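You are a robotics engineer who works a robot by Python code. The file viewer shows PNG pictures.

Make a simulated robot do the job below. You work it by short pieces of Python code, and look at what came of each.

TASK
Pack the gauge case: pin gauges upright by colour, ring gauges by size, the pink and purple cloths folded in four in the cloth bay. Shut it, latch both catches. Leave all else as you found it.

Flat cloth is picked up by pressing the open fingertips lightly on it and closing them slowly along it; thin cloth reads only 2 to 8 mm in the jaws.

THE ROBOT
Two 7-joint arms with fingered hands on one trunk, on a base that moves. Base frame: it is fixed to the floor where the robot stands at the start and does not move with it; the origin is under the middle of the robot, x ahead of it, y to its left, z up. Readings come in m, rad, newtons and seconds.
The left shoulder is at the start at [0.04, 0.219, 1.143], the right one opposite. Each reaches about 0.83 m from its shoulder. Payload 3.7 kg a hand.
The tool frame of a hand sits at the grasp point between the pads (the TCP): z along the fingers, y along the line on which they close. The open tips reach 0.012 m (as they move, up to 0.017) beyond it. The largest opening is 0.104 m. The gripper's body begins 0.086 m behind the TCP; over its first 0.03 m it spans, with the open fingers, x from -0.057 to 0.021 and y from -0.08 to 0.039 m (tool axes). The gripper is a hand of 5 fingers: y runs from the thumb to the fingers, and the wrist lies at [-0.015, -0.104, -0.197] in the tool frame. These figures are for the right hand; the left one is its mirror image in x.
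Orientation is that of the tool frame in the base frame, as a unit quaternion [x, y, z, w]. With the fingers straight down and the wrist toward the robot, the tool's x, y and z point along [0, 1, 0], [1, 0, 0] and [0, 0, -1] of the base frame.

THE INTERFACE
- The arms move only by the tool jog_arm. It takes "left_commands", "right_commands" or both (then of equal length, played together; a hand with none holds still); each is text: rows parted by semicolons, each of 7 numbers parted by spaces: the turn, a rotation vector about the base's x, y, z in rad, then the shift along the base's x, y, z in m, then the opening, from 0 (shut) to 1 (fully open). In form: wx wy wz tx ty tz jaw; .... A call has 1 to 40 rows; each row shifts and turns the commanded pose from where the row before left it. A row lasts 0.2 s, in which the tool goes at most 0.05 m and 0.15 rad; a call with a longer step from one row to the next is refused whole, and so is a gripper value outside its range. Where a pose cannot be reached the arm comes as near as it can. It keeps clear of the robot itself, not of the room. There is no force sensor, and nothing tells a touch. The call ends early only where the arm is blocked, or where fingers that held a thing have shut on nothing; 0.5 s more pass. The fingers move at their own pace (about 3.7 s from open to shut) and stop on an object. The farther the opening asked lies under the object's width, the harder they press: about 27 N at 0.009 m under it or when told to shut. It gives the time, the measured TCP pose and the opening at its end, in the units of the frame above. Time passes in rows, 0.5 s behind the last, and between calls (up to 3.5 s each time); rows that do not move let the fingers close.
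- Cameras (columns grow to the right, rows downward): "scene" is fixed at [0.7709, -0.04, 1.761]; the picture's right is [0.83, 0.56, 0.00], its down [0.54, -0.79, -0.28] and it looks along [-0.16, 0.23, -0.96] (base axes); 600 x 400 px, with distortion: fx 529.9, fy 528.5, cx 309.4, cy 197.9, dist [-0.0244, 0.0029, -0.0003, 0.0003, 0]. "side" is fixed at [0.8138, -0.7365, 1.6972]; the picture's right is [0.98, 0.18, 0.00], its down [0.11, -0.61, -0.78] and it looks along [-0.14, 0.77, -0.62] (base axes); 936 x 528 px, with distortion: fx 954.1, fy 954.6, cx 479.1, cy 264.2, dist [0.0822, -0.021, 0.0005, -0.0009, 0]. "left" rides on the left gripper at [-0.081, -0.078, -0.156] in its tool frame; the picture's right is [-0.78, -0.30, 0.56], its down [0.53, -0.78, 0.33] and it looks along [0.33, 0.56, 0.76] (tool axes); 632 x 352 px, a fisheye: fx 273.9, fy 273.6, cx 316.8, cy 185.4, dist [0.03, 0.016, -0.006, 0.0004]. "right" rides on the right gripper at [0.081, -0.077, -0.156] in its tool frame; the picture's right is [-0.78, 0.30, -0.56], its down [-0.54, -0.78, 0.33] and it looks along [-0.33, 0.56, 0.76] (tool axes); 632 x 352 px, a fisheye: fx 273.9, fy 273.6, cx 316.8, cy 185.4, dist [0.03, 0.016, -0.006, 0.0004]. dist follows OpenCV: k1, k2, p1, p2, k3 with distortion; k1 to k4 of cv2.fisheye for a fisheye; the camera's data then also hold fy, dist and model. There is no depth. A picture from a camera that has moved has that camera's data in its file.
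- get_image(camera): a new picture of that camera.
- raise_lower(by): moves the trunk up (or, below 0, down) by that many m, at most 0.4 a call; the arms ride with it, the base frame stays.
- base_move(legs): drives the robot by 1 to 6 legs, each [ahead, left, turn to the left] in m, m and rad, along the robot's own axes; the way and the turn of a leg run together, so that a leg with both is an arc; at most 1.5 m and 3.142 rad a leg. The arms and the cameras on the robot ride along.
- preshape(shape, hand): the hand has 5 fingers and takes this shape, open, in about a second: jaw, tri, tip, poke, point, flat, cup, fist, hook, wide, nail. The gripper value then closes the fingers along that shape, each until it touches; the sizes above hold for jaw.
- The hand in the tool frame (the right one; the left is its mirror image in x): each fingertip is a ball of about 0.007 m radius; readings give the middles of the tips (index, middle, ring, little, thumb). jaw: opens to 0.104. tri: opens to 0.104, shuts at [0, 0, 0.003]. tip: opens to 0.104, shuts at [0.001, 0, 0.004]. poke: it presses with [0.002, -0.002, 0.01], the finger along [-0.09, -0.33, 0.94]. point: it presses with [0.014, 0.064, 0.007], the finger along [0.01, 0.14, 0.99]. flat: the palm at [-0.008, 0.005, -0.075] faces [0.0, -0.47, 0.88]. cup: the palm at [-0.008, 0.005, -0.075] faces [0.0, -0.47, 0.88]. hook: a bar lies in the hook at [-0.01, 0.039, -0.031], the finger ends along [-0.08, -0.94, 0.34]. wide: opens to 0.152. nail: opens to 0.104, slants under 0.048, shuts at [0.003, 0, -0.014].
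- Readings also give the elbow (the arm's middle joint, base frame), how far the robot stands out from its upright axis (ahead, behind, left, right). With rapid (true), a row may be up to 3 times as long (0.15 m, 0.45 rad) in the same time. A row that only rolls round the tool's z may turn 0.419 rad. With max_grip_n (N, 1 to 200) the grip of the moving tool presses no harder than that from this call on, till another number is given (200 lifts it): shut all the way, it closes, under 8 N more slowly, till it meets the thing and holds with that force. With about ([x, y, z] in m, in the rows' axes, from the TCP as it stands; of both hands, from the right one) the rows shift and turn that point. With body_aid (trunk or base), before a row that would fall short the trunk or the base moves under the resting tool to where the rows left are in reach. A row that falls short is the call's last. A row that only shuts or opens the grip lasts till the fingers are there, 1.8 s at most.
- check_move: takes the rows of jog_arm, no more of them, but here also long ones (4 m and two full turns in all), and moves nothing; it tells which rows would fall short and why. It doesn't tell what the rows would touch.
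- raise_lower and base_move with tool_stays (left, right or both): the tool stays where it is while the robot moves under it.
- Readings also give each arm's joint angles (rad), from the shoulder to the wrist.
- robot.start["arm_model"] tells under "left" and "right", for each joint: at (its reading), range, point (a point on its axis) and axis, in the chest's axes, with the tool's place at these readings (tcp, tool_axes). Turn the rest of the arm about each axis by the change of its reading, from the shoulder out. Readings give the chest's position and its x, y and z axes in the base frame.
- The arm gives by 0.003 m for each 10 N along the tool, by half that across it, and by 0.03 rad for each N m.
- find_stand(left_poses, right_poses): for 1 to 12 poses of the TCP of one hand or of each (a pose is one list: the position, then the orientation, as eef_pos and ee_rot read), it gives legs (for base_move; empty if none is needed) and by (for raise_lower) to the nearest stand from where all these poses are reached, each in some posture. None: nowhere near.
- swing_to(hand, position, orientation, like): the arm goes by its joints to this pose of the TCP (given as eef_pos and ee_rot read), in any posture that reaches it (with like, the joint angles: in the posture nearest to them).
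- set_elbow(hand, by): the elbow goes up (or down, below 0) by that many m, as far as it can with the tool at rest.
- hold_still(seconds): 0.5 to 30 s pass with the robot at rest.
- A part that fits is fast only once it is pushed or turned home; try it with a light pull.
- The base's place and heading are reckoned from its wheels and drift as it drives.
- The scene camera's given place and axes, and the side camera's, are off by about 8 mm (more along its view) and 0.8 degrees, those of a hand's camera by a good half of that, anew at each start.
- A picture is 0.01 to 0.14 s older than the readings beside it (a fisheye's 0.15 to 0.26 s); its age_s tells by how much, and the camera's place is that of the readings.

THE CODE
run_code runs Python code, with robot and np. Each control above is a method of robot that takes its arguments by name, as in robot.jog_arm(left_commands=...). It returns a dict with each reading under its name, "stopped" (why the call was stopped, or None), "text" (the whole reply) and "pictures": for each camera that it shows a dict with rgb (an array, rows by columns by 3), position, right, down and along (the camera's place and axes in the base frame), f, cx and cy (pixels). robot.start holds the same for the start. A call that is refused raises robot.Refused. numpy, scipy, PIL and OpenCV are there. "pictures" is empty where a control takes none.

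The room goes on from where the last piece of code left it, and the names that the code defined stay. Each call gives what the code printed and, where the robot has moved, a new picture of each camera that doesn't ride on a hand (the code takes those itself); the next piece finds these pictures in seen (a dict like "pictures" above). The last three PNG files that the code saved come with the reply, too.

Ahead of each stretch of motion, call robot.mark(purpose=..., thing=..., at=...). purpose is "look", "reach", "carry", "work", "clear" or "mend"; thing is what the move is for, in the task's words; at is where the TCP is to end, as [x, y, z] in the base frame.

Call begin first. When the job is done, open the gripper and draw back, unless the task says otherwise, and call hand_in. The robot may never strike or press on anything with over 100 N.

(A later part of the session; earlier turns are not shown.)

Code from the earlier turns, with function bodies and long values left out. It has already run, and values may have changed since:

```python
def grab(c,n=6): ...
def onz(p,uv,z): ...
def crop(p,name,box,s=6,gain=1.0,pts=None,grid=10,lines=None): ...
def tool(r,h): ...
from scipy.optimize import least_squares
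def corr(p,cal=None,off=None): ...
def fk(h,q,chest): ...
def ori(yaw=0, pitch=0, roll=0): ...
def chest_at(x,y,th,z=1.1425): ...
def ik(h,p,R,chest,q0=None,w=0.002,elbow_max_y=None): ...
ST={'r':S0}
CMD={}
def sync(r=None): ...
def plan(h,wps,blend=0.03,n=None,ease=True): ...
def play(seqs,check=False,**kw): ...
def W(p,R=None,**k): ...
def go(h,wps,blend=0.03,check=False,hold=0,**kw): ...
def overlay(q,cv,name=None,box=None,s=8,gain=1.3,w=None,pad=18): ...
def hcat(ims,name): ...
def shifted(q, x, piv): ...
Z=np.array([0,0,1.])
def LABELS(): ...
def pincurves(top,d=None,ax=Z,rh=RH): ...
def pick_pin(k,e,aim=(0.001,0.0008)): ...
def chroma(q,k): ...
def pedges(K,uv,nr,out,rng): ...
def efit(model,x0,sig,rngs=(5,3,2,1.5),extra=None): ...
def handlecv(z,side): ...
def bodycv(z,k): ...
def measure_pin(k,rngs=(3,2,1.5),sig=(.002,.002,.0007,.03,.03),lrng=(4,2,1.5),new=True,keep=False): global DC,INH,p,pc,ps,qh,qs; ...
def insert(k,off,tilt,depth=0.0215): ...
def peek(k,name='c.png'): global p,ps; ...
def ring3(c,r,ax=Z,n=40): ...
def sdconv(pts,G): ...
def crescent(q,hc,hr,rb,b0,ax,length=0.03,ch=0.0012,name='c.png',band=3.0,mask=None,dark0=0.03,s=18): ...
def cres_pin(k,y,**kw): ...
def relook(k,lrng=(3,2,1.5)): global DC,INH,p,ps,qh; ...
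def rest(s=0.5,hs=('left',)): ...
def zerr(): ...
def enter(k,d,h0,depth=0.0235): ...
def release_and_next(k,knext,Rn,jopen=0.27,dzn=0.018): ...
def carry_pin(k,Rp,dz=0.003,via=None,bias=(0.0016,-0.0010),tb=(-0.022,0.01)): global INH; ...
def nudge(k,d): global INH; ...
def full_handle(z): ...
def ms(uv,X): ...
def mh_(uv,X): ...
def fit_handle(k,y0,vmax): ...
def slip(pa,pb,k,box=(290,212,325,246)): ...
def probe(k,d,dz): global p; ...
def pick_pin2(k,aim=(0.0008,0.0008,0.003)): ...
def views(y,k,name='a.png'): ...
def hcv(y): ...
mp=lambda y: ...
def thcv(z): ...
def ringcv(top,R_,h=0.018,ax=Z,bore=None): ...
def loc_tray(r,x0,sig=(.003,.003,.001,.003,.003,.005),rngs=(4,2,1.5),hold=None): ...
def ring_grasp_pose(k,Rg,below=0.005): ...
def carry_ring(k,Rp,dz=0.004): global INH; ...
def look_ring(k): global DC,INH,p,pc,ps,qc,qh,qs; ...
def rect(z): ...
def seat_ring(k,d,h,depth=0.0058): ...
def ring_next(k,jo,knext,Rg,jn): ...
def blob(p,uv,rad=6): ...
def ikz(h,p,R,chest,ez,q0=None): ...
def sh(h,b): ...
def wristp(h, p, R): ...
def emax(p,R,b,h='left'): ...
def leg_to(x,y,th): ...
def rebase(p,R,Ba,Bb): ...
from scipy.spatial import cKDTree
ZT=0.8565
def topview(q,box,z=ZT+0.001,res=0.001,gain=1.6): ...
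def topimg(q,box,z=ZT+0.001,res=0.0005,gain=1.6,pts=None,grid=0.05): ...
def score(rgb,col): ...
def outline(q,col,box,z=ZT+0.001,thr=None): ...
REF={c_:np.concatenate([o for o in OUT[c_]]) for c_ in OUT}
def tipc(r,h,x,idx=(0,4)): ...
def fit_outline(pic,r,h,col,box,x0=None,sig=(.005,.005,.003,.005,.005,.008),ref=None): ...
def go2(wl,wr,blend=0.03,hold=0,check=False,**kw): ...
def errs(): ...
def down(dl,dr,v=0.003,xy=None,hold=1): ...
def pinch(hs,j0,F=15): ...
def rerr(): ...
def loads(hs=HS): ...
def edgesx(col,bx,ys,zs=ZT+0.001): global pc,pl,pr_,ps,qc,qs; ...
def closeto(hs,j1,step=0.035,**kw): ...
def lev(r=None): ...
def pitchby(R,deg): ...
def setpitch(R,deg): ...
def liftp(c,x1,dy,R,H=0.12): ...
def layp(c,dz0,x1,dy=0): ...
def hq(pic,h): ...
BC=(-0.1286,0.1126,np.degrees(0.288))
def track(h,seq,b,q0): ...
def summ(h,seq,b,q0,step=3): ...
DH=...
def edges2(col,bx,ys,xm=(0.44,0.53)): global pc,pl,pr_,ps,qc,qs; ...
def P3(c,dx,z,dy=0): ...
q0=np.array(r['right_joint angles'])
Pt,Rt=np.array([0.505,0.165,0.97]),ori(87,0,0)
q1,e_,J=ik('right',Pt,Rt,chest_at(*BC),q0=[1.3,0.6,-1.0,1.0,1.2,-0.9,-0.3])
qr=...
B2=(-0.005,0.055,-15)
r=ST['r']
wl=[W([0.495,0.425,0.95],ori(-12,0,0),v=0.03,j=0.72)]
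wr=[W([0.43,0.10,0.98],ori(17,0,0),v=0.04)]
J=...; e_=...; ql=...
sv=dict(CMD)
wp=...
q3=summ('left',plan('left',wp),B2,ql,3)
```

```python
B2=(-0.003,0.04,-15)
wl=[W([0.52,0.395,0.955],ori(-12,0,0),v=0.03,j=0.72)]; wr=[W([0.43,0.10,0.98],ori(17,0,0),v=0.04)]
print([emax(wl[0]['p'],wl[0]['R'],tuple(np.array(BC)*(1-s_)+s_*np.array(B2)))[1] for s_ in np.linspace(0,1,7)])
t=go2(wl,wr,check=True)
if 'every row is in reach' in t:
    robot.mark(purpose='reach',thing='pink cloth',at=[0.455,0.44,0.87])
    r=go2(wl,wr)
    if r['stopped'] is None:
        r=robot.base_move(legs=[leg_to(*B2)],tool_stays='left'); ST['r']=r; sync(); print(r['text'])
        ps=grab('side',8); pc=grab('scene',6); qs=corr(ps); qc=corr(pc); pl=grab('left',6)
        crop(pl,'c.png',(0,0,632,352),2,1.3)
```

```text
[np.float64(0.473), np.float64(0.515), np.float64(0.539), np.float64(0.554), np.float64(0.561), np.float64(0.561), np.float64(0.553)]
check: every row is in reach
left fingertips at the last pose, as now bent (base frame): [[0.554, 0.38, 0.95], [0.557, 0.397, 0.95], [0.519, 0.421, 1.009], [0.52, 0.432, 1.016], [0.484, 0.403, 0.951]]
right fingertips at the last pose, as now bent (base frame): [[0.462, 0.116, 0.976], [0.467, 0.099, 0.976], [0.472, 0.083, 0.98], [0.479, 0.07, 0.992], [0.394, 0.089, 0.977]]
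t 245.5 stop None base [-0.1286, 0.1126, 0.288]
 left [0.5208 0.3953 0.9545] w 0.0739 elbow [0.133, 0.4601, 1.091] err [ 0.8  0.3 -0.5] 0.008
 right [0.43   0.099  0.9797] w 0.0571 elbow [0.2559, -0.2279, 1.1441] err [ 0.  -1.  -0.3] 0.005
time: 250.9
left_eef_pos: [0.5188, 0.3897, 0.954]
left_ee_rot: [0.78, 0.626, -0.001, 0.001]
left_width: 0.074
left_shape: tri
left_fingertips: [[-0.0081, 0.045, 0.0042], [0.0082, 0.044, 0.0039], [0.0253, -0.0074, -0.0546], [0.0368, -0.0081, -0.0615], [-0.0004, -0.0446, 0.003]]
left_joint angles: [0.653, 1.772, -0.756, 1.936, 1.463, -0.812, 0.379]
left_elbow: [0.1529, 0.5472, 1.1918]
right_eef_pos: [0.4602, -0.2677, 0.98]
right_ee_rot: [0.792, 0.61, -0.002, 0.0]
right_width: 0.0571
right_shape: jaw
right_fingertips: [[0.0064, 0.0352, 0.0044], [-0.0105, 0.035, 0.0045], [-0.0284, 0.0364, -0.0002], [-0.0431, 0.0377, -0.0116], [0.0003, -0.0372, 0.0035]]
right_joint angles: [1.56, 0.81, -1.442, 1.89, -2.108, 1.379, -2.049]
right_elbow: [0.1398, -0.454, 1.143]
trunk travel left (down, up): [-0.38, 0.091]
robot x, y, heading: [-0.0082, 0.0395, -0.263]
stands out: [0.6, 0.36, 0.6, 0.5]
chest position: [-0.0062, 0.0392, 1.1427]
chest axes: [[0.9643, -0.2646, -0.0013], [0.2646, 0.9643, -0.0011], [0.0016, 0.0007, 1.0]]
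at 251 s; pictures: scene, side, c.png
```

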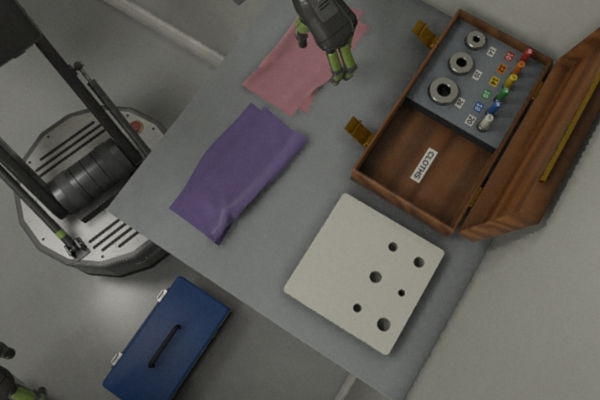

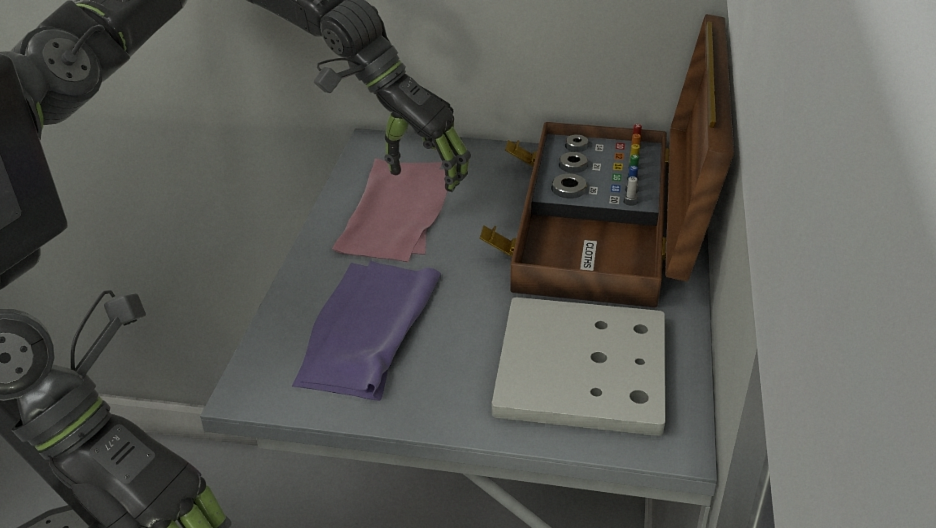

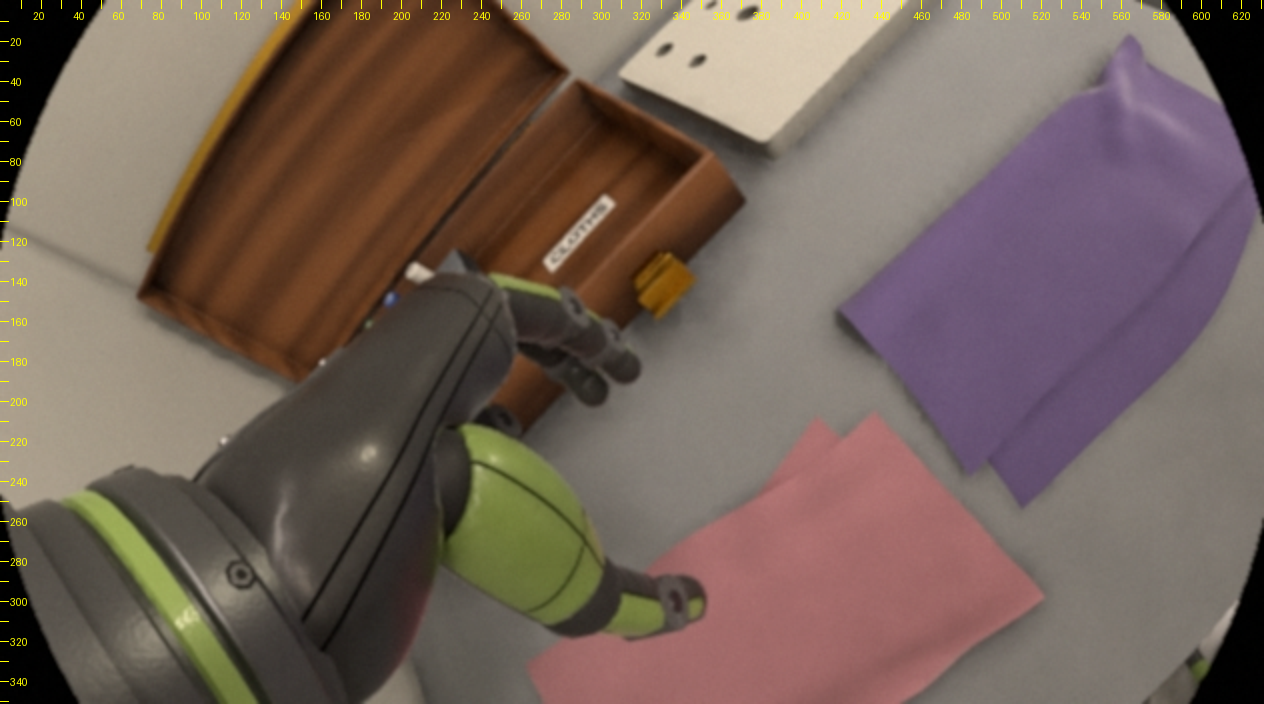

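```python
BC=(-0.0082,0.0395,np.degrees(-0.263)); r=ST['r']
BPU=(0.38,0.60,0.0,0.297); BPI=(0.36,0.60,0.298,0.60)
REF['pu']=np.concatenate([outline(q_,'pu',BPU)[0] for q_ in(qs,qc)]); REF['pi']=np.concatenate([outline(q_,'pi',BPI)[0] for q_ in(qs,qc)])
# flat edges only
REFF={'pu':REF['pu'][REF['pu'][:,0]<0.50],'pi':REF['pi'][REF['pi'][:,0]>0.425]}
def fit2(pic,r,h,x0,cols,sig=(.005,.005,.002,.003,.003,.008),tip=True):
    q=corr(pic); piv=tool(r,h)[0]; sig=np.array(sig); x=x0.copy(); ref=np.concatenate([REFF[c_] for c_ in cols]); tr=cKDTree(ref[:,:2]); U=[]
    for c_ in cols:
        X,uv=outline(shifted(q,x0,piv),c_,BPU if c_=='pu' else BPI); U.append(uv[(np.hypot(uv[:,0]-q['cx'],uv[:,1]-q['cy'])<290)&(tr.query(X[:,:2])[0]<0.009)])
    uv=np.concatenate(U)[::2]
    for it in range(5):
        X=onz(shifted(q,x,piv),uv,ZT+0.001); _,ii=tr.query(X[:,:2],k=8); nb=ref[ii][:,:,:2]; m=nb.mean(1); n=np.array([np.linalg.svd(a-a.mean(0))[2][1] for a in nb])
        def f(z):
            e=((onz(shifted(q,x0+z*sig,piv),uv,ZT+0.001)[:,:2]-m)*n).sum(1)/0.0012
            return np.r_[np.sign(e)*np.sqrt(np.log1p(e*e))*0.35,z]
        s=least_squares(f,(x-x0)/sig); x=x0+s.x*sig
    print(h,'offset',(x*1000).round(1),'sd',(np.sqrt(np.diag(np.linalg.inv(s.jac.T@s.jac)))*sig*1000).round(1),'n',len(uv)); return x
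DH['left']=fit2(pl,r,'left',np.array([0.001,-0.004,0,-0.002,-0.001,-0.003]),('pu','pi'))
tg=np.array([0.455,0.4345,0.882])-DH['left'][:3]; Rg=ori(-86,-0.1,0)
wl=[W(tg+Z*0.025,Rg,v=0.03,w=0.13,b=0.015),W(tg,v=0.012)]
t=go('left',wl,check=True)
if 'every row is in reach' in t:
    robot.mark(purpose='reach',thing='pink cloth',at=(tg-Z*0.012).tolist())
    r=go('left',wl,hold=2)
    ps=grab('side',8); qs=corr(ps); pl=grab('left',6)
    DH['left']=fit2(pl,r,'left',DH['left'],('pi',),sig=(.003,.003,.0015,.003,.003,.005)); lev()
    crop(pl,'c.png',(0,0,632,352),2,1.3); overlay(qs,tipc(r,'left',DH['left'],(0,1,4)),'a.png',None,10,1.8,pad=25)
```

```text
left offset [ 1.6 -3.3 -0.1 -2.1 -1.  -5.9] sd [0.8 0.7 1.6 3.  3.  4.1] n 175
check: every row is in reach
left fingertips at the last pose, as now bent (base frame): [[0.449, 0.391, 0.878], [0.466, 0.393, 0.878], [0.478, 0.445, 0.937], [0.489, 0.447, 0.944], [0.451, 0.481, 0.879]]
t 254.6 stop None base [-0.0082, 0.0395, -0.263]
 left [0.4538 0.4361 0.882 ] w 0.0740 elbow [0.1748, 0.5451, 1.154] err [ 0.4 -1.7 -0.1] 0.008
left offset [ 3.4 -0.  -0.7 -1.  -1.4 -7.9] sd [1.5 1.7 1.3 2.9 3.  4.7] n 49
left told pitch 0.11 roll -0.12 true pitch 0.17 centres over table [20.7 21.  79.3 21.7] xy [[0.4522, 0.3906], [0.4684, 0.3927], [0.4538, 0.4805]]
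right told pitch -0.14 roll -0.18 true pitch 0.10 centres over table [119.2 119.2 124.  120. ] xy [[0.5022, -0.2748], [0.4976, -0.291], [0.4307, -0.2616]]
at 255 s; pictures: scene, side, c.png, a.png
```

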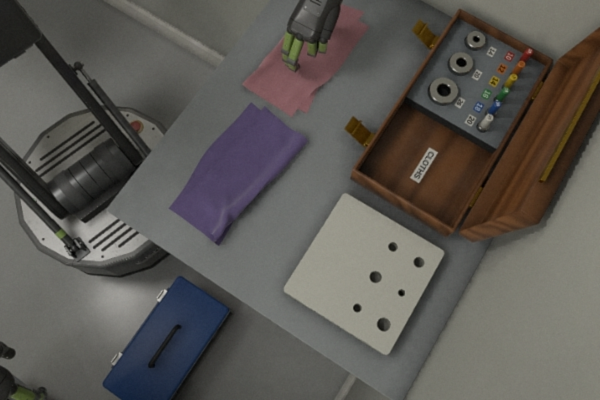

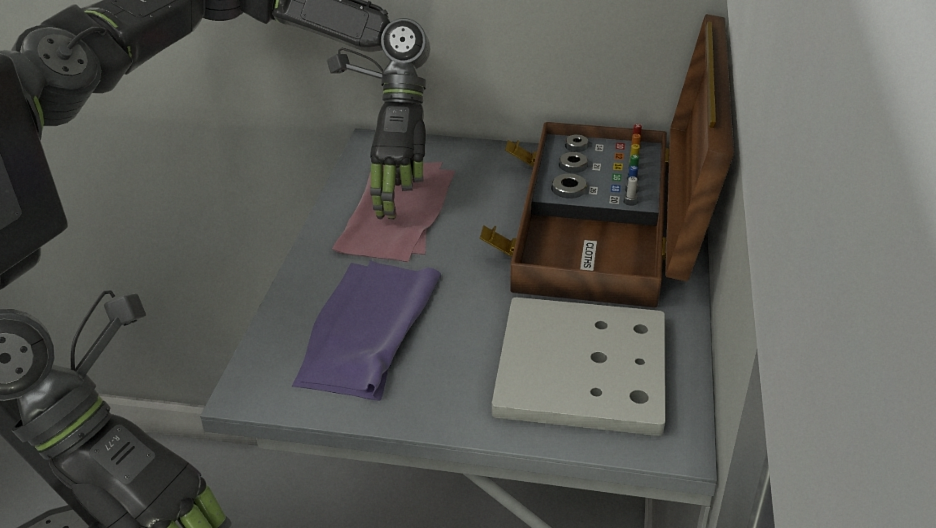

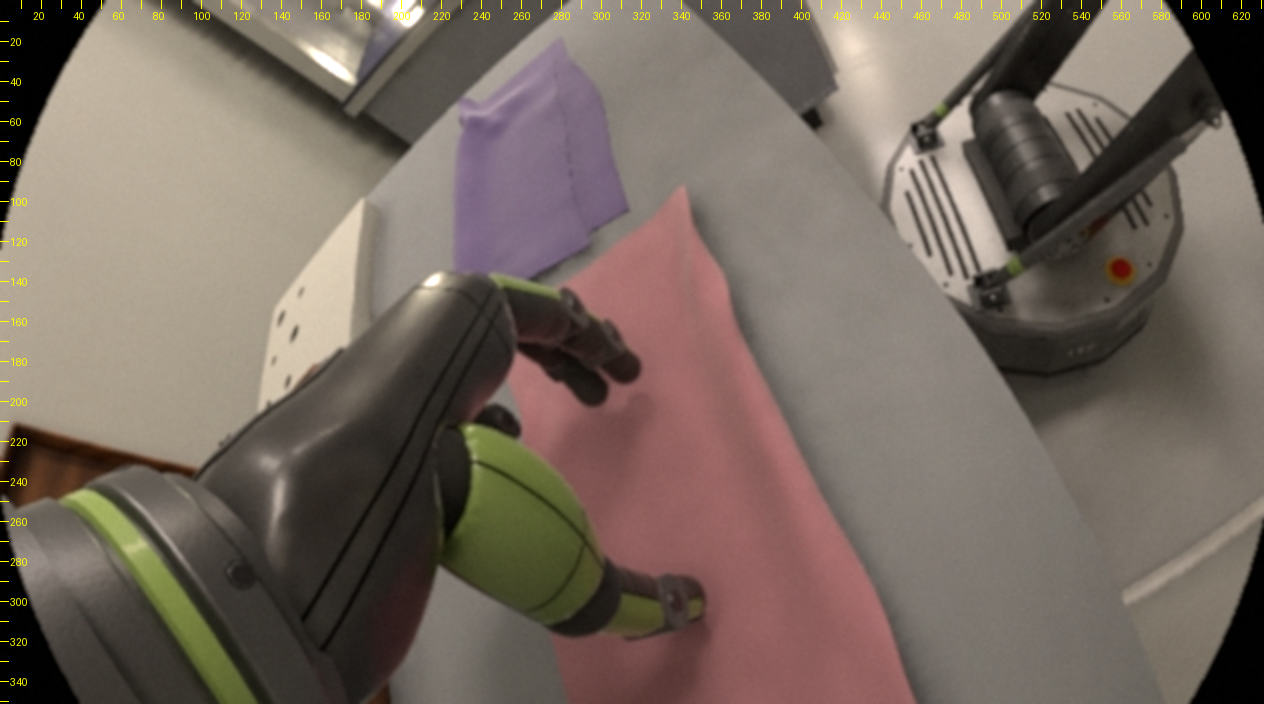

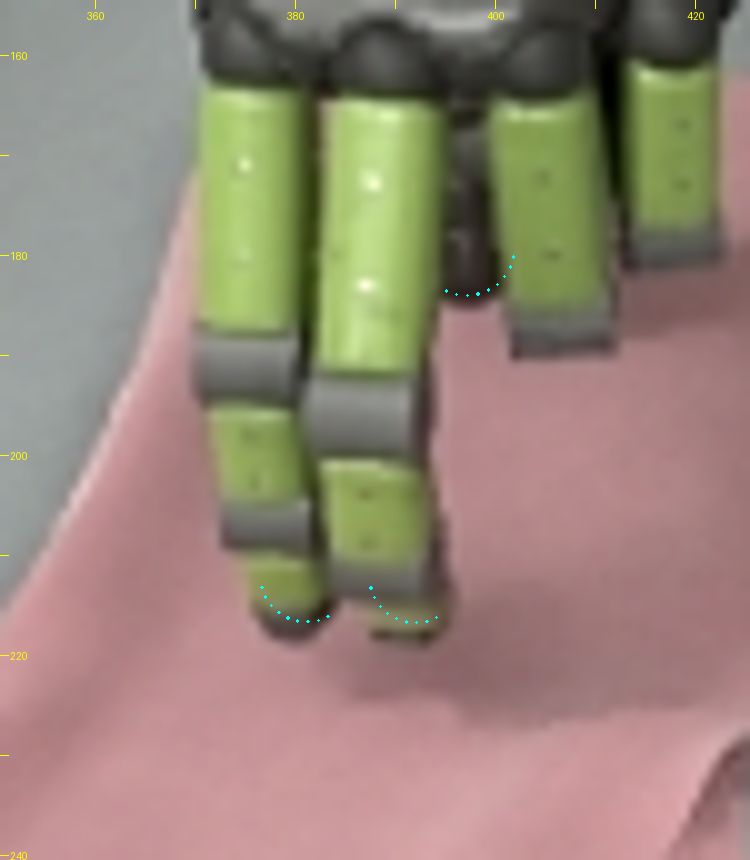

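```python
DH['left'][:2]=[0.0015,-0.002]
E0=errs(); RE0=rerr(); c_,R_=CMD['left']
r=go('left',[W(c_-Z*0.0135+[0,0.0005,0],setpitch(R_,-0.3),v=0.004)],hold=1); loads(('left',)); lev()
ps=grab('side',8); pc=grab('scene',8); qs=corr(ps); qc=corr(pc)
bx=(0.36,0.58,0.28,0.60)
hcat([topimg(qs,bx,z=ZT+0.003,res=0.0004,gain=1.7),topimg(qc,bx,z=ZT+0.003,res=0.0004,gain=1.5)],'b.png')
```

```text
t 255.9 stop None base [-0.0082, 0.0395, -0.263]
 left [0.4539 0.4364 0.87  ] w 0.0739 elbow [0.179, 0.544, 1.15] err [ 0.5 -1.9  1.4] 0.010
   left load mm [ 0.1 -0.2  1.5] tool rot mrad [-5.5 -0.1 10. ] tips [[-0.0081, 0.045, 0.0042], [0.0079, 0.0437, 0.0051], [-0.0004, -0.0446, 0.003]]
left told pitch 0.23 roll -0.12 true pitch 0.29 centres over table [ 8.8  7.9 67.3  9.6] xy [[0.4499, 0.389], [0.4658, 0.3912], [0.4524, 0.4789]]
right told pitch -0.14 roll -0.18 true pitch 0.10 centres over table [119.3 119.3 124.1 120.1] xy [[0.502, -0.275], [0.4974, -0.2912], [0.4305, -0.2618]]
at 256 s; pictures: scene, side, b.png
```

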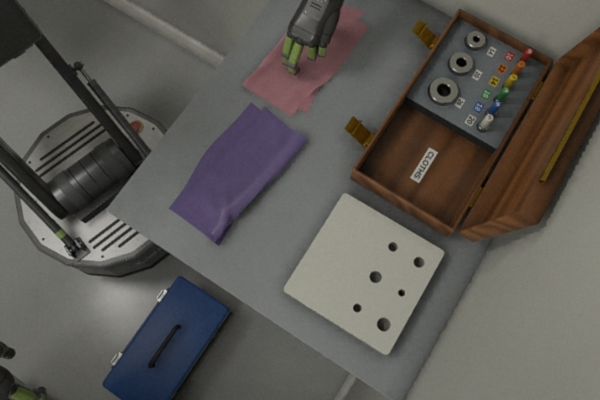

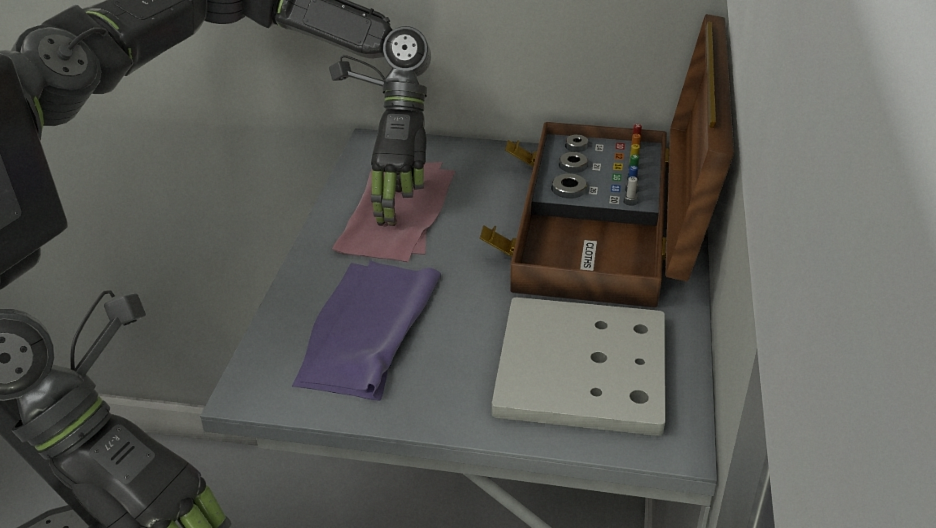

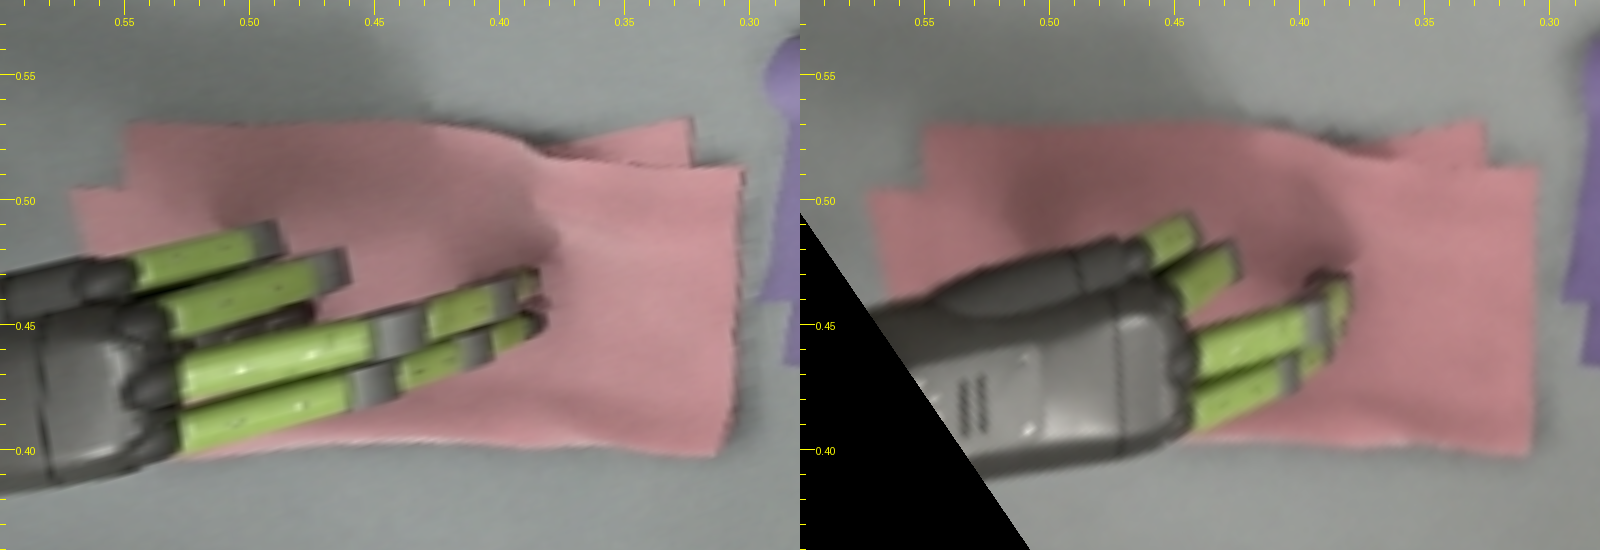

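```python
robot.mark(purpose='work',thing='pink cloth',at=[0.454,0.436,0.869])
c_,R_=CMD['left']; c_=c_.copy()
r=play({'left':[(c_-Z*0.0002,setpitch(R_,pp),j) for j,pp in((0.68,-0.25),(0.64,-0.2),(0.60,-0.15),(0.56,-0.1),(0.52,-0.05))]}); loads(('left',)); lev()
def look_top(bx,ref,name='b.png',g=(1.7,1.5)):
    global ps,pc,qs,qc,pl
    ps=grab('side',8); pc=grab('scene',8); pl=grab('left',4); qs=corr(ps); qc=corr(pc)
    hcat([topimg(qs,bx,z=ZT+0.003,res=0.0004,gain=g[0],pts=ref),topimg(qc,bx,z=ZT+0.003,res=0.0004,gain=g[1],pts=ref)],name)
look_top(bx,REF['pi'][::4]); crop(pl,'c.png',(200,60,520,352),3,1.5)
```

```text
t 259.4 stop None base [-0.0082, 0.0395, -0.263]
 left [0.4536 0.437  0.8699] w 0.0563 elbow [0.179, 0.544, 1.15] err [ 0.2 -1.3  1.5] 0.007
   left load mm [-0.2  0.4  1.6] tool rot mrad [-1.1 -2.1  8. ] tips [[-0.0095, 0.0368, 0.004], [0.0081, 0.0347, 0.0042], [-0.0005, -0.0363, 0.0026]]
left told pitch 0.22 roll -0.24 true pitch 0.28 centres over table [ 8.9  8.6 69.5  9.9] xy [[0.4478, 0.3977], [0.4653, 0.4008], [0.4524, 0.4712]]
right told pitch -0.14 roll -0.18 true pitch 0.10 centres over table [119.2 119.2 124.  120. ] xy [[0.5022, -0.2749], [0.4976, -0.2911], [0.4307, -0.2617]]
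at 260 s; pictures: scene, side, b.png, c.png
```

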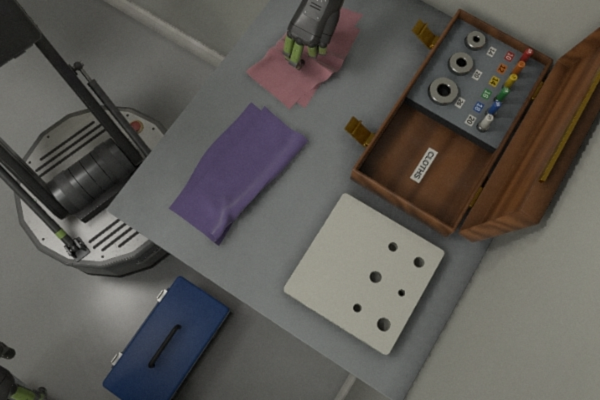

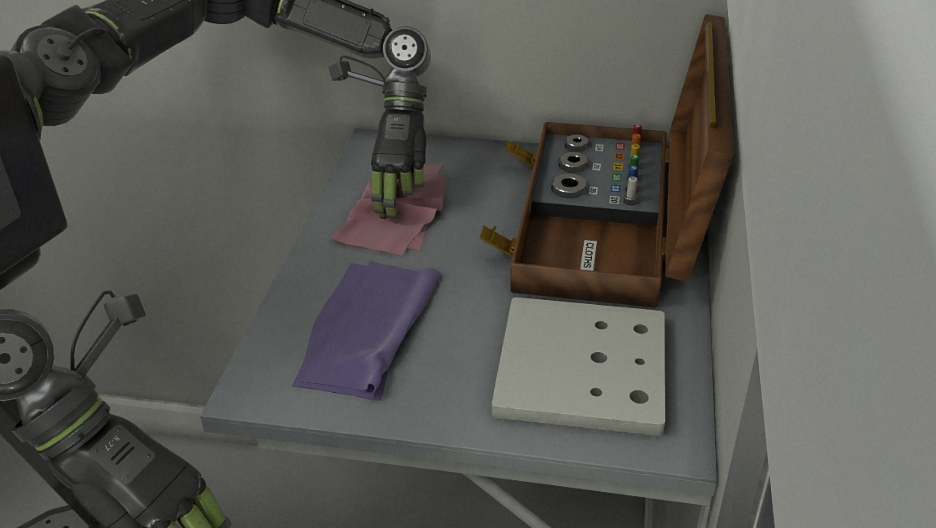

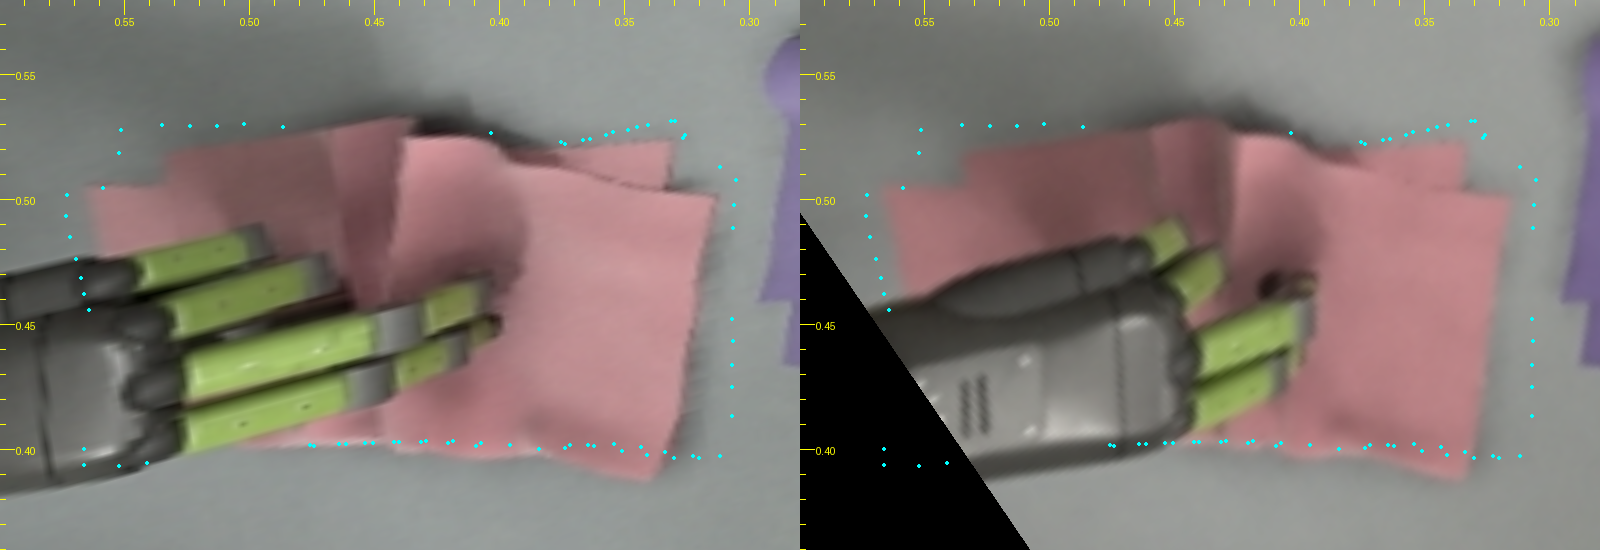

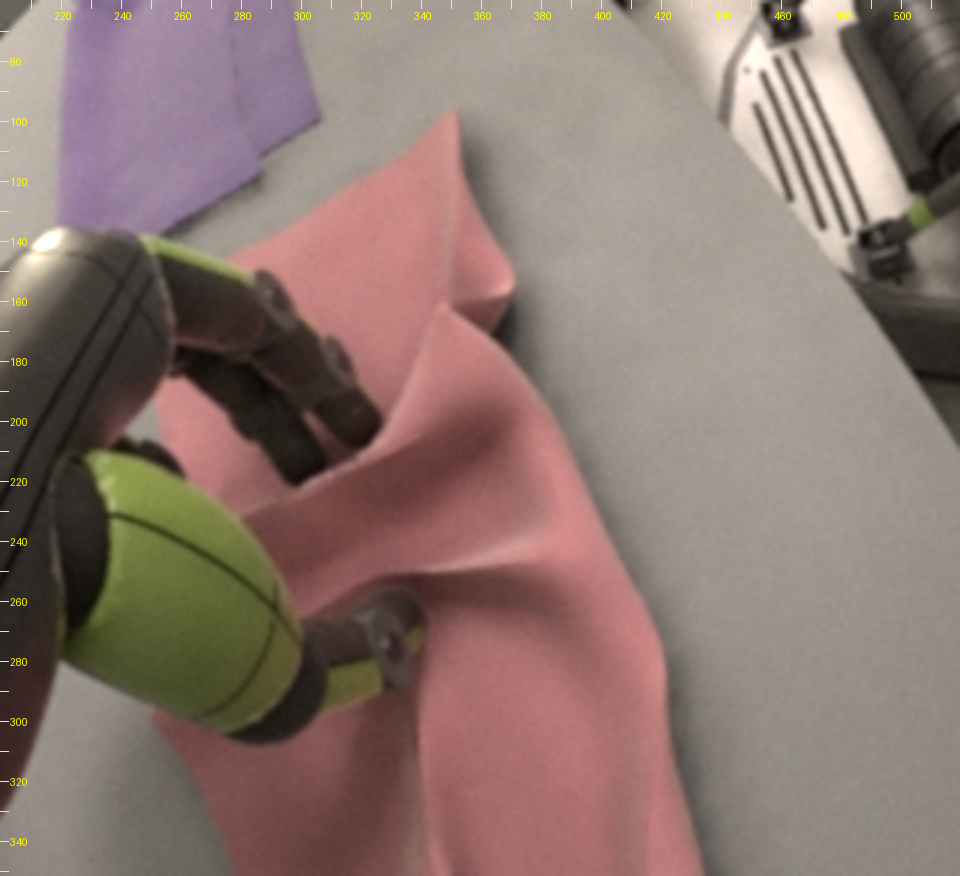

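```python
ps=grab('side',12); pc=grab('scene',12); pl=grab('left',8); pr_=grab('right',2)
print({k:v for k,v in robot.get_image(camera='left').items() if k.startswith('left_')})
hcat([crop(ps,None,(325,150,460,265),7,1.8),crop(pc,None,(240,0,370,115),7,1.6)],'a.png')
crop(pl,'c.png',(230,80,450,352),4.5,1.5)
```

```text
{}
at 260 s; pictures: a.png, c.png
```

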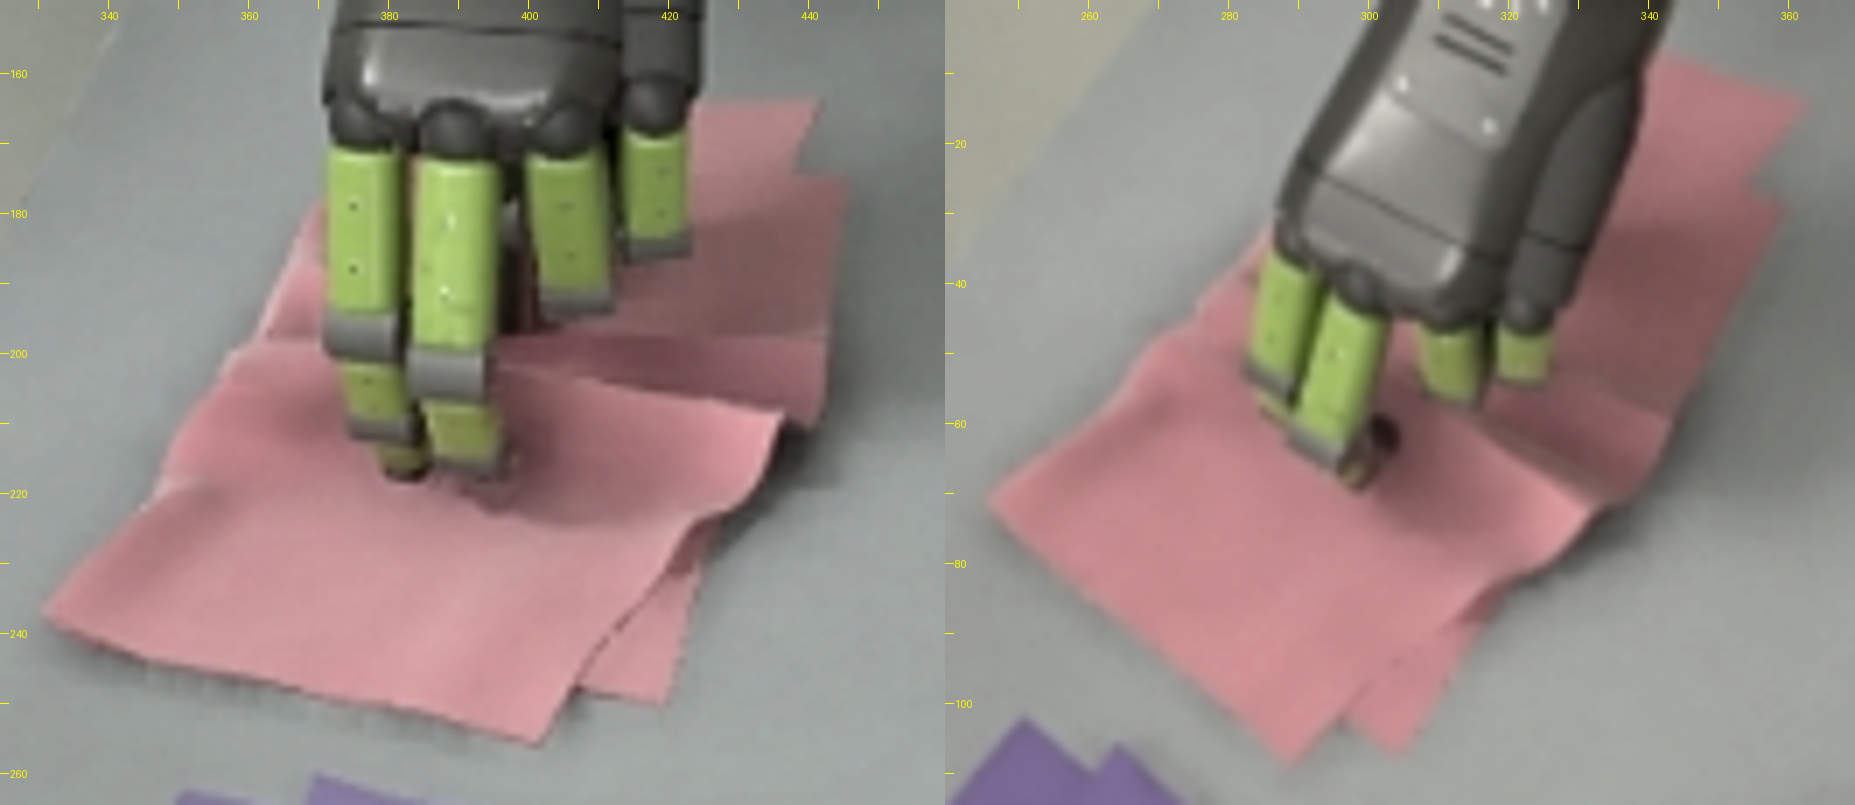

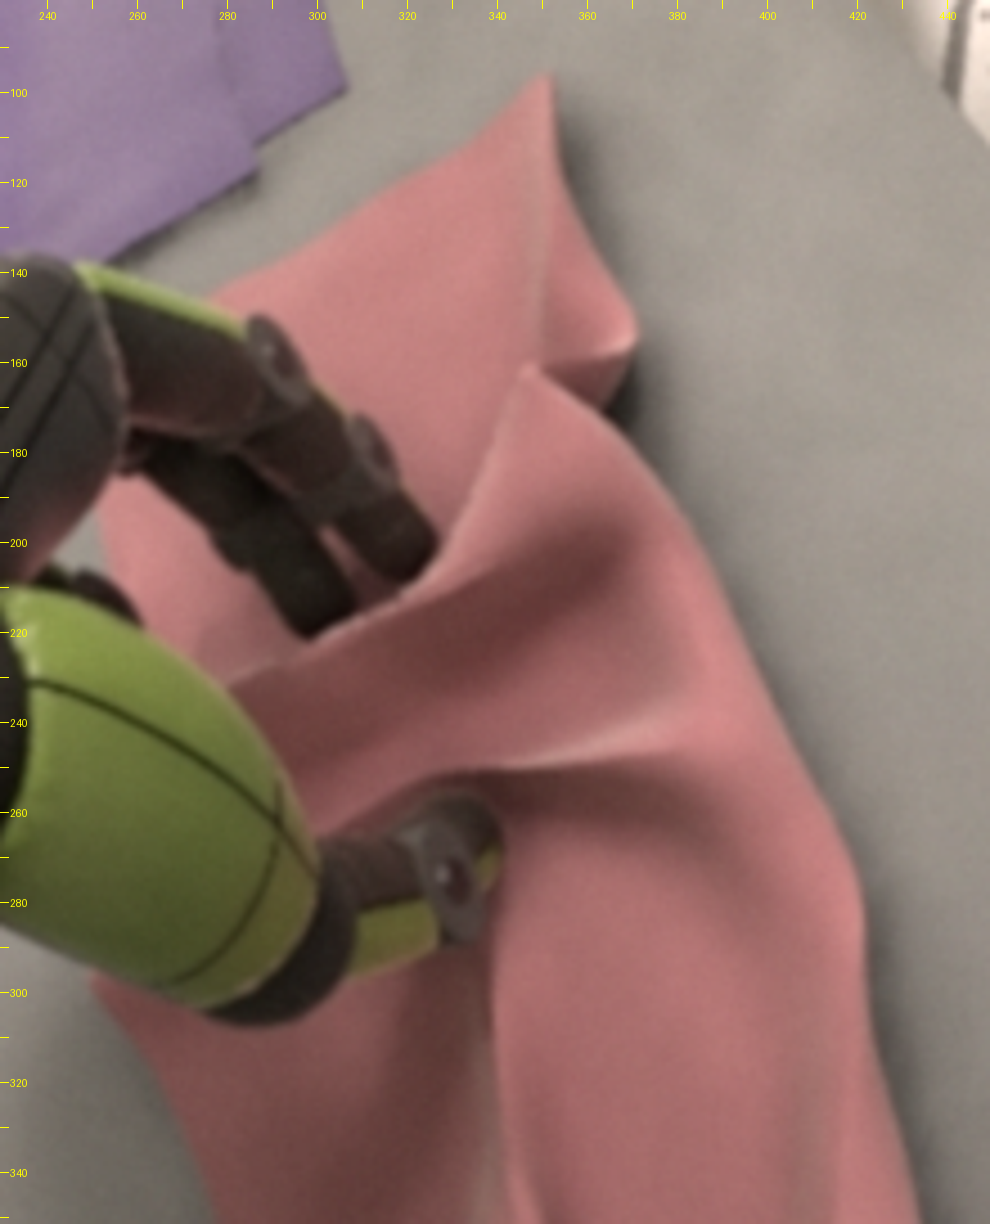

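```python
r=rest(); loads(('left',)); lev()
```

```text
t 260.7 stop None base [-0.0082, 0.0395, -0.265]
 left [0.4538 0.436  0.8698] w 0.0367 elbow [0.179, 0.544, 1.15] err [ 0.4 -2.3  1.4] 0.007
   left load mm [ 0.  -0.6  1.5] tool rot mrad [-1.1 -2.1  8. ] tips [[-0.0092, 0.027, 0.0037], [0.0084, 0.0246, 0.004], [-0.0011, -0.0238, 0.0035]]
left told pitch 0.22 roll -0.24 true pitch 0.28 centres over table [ 9.   8.7 70.5  9. ] xy [[0.4477, 0.4065], [0.4652, 0.4099], [0.4528, 0.4577]]
right told pitch -0.14 roll -0.18 true pitch 0.10 centres over table [119.1 119.1 123.9 119.9] xy [[0.5022, -0.2752], [0.4976, -0.2914], [0.4307, -0.262]]
at 261 s; pictures: scene, side
```

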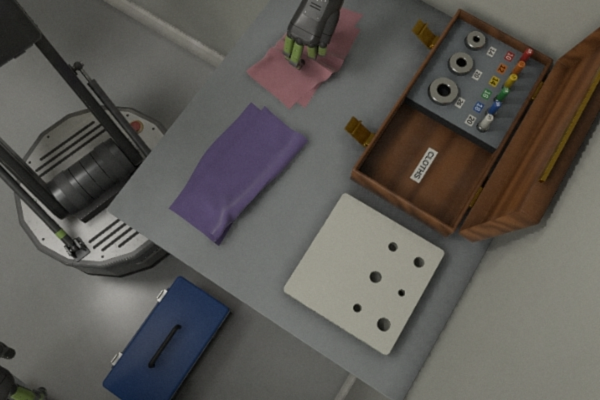

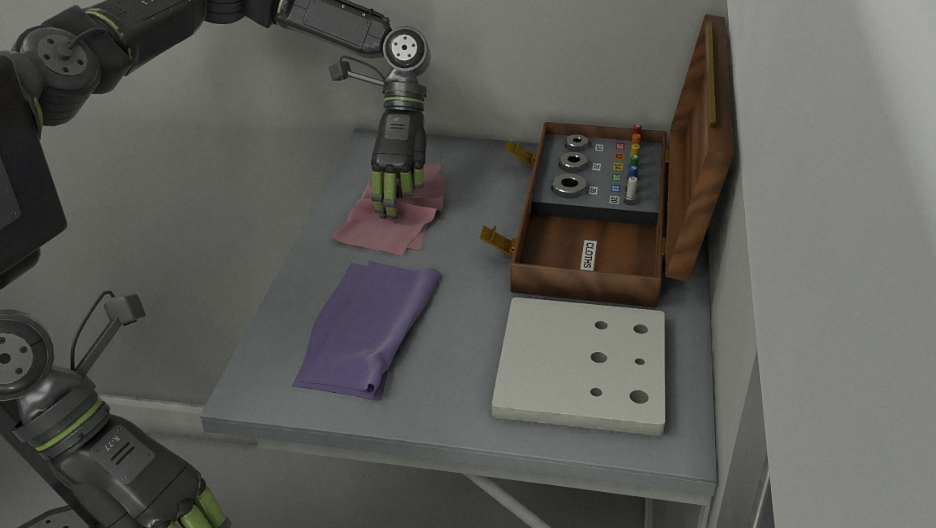

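```python
c_,R_=CMD['left']; c_=c_.copy()
r=play({'left':[(c_-Z*0.001,setpitch(R_,0.45),0.36),(c_-Z*0.001,setpitch(R_,0.45),0.0)]},max_grip_n=15); loads(('left',)); lev()
look_top(bx,REF['pi'][::4]); crop(pl,'c.png',(200,60,520,352),3,1.5)
hcat([crop(ps,None,(325,150,460,265),7,1.8),crop(pc,None,(240,0,370,115),7,1.6)],'a.png')
```

```text
t 263.6 stop None base [-0.0082, 0.0395, -0.263]
 left [0.4535 0.4367 0.8695] w 0.0002 elbow [0.178, 0.544, 1.1499] err [ 0.1 -1.6  2.1] 0.003
   left load mm [-0.3  0.1  2.2] tool rot mrad [1.5 3.7 8. ] tips [[-0.0098, -0.0017, 0.0032], [0.0109, -0.0023, 0.0033], [0.001, -0.0157, 0.0024]]
left told pitch 0.58 roll 0.10 true pitch 0.64 centres over table [ 9.   9.  74.   9.7] xy [[0.4451, 0.4358], [0.4658, 0.4376], [0.4551, 0.4504]]
right told pitch -0.14 roll -0.18 true pitch 0.10 centres over table [119.2 119.2 124.  120. ] xy [[0.5021, -0.2751], [0.4975, -0.2913], [0.4306, -0.2619]]
at 264 s; pictures: scene, side, b.png, c.png, a.png
```

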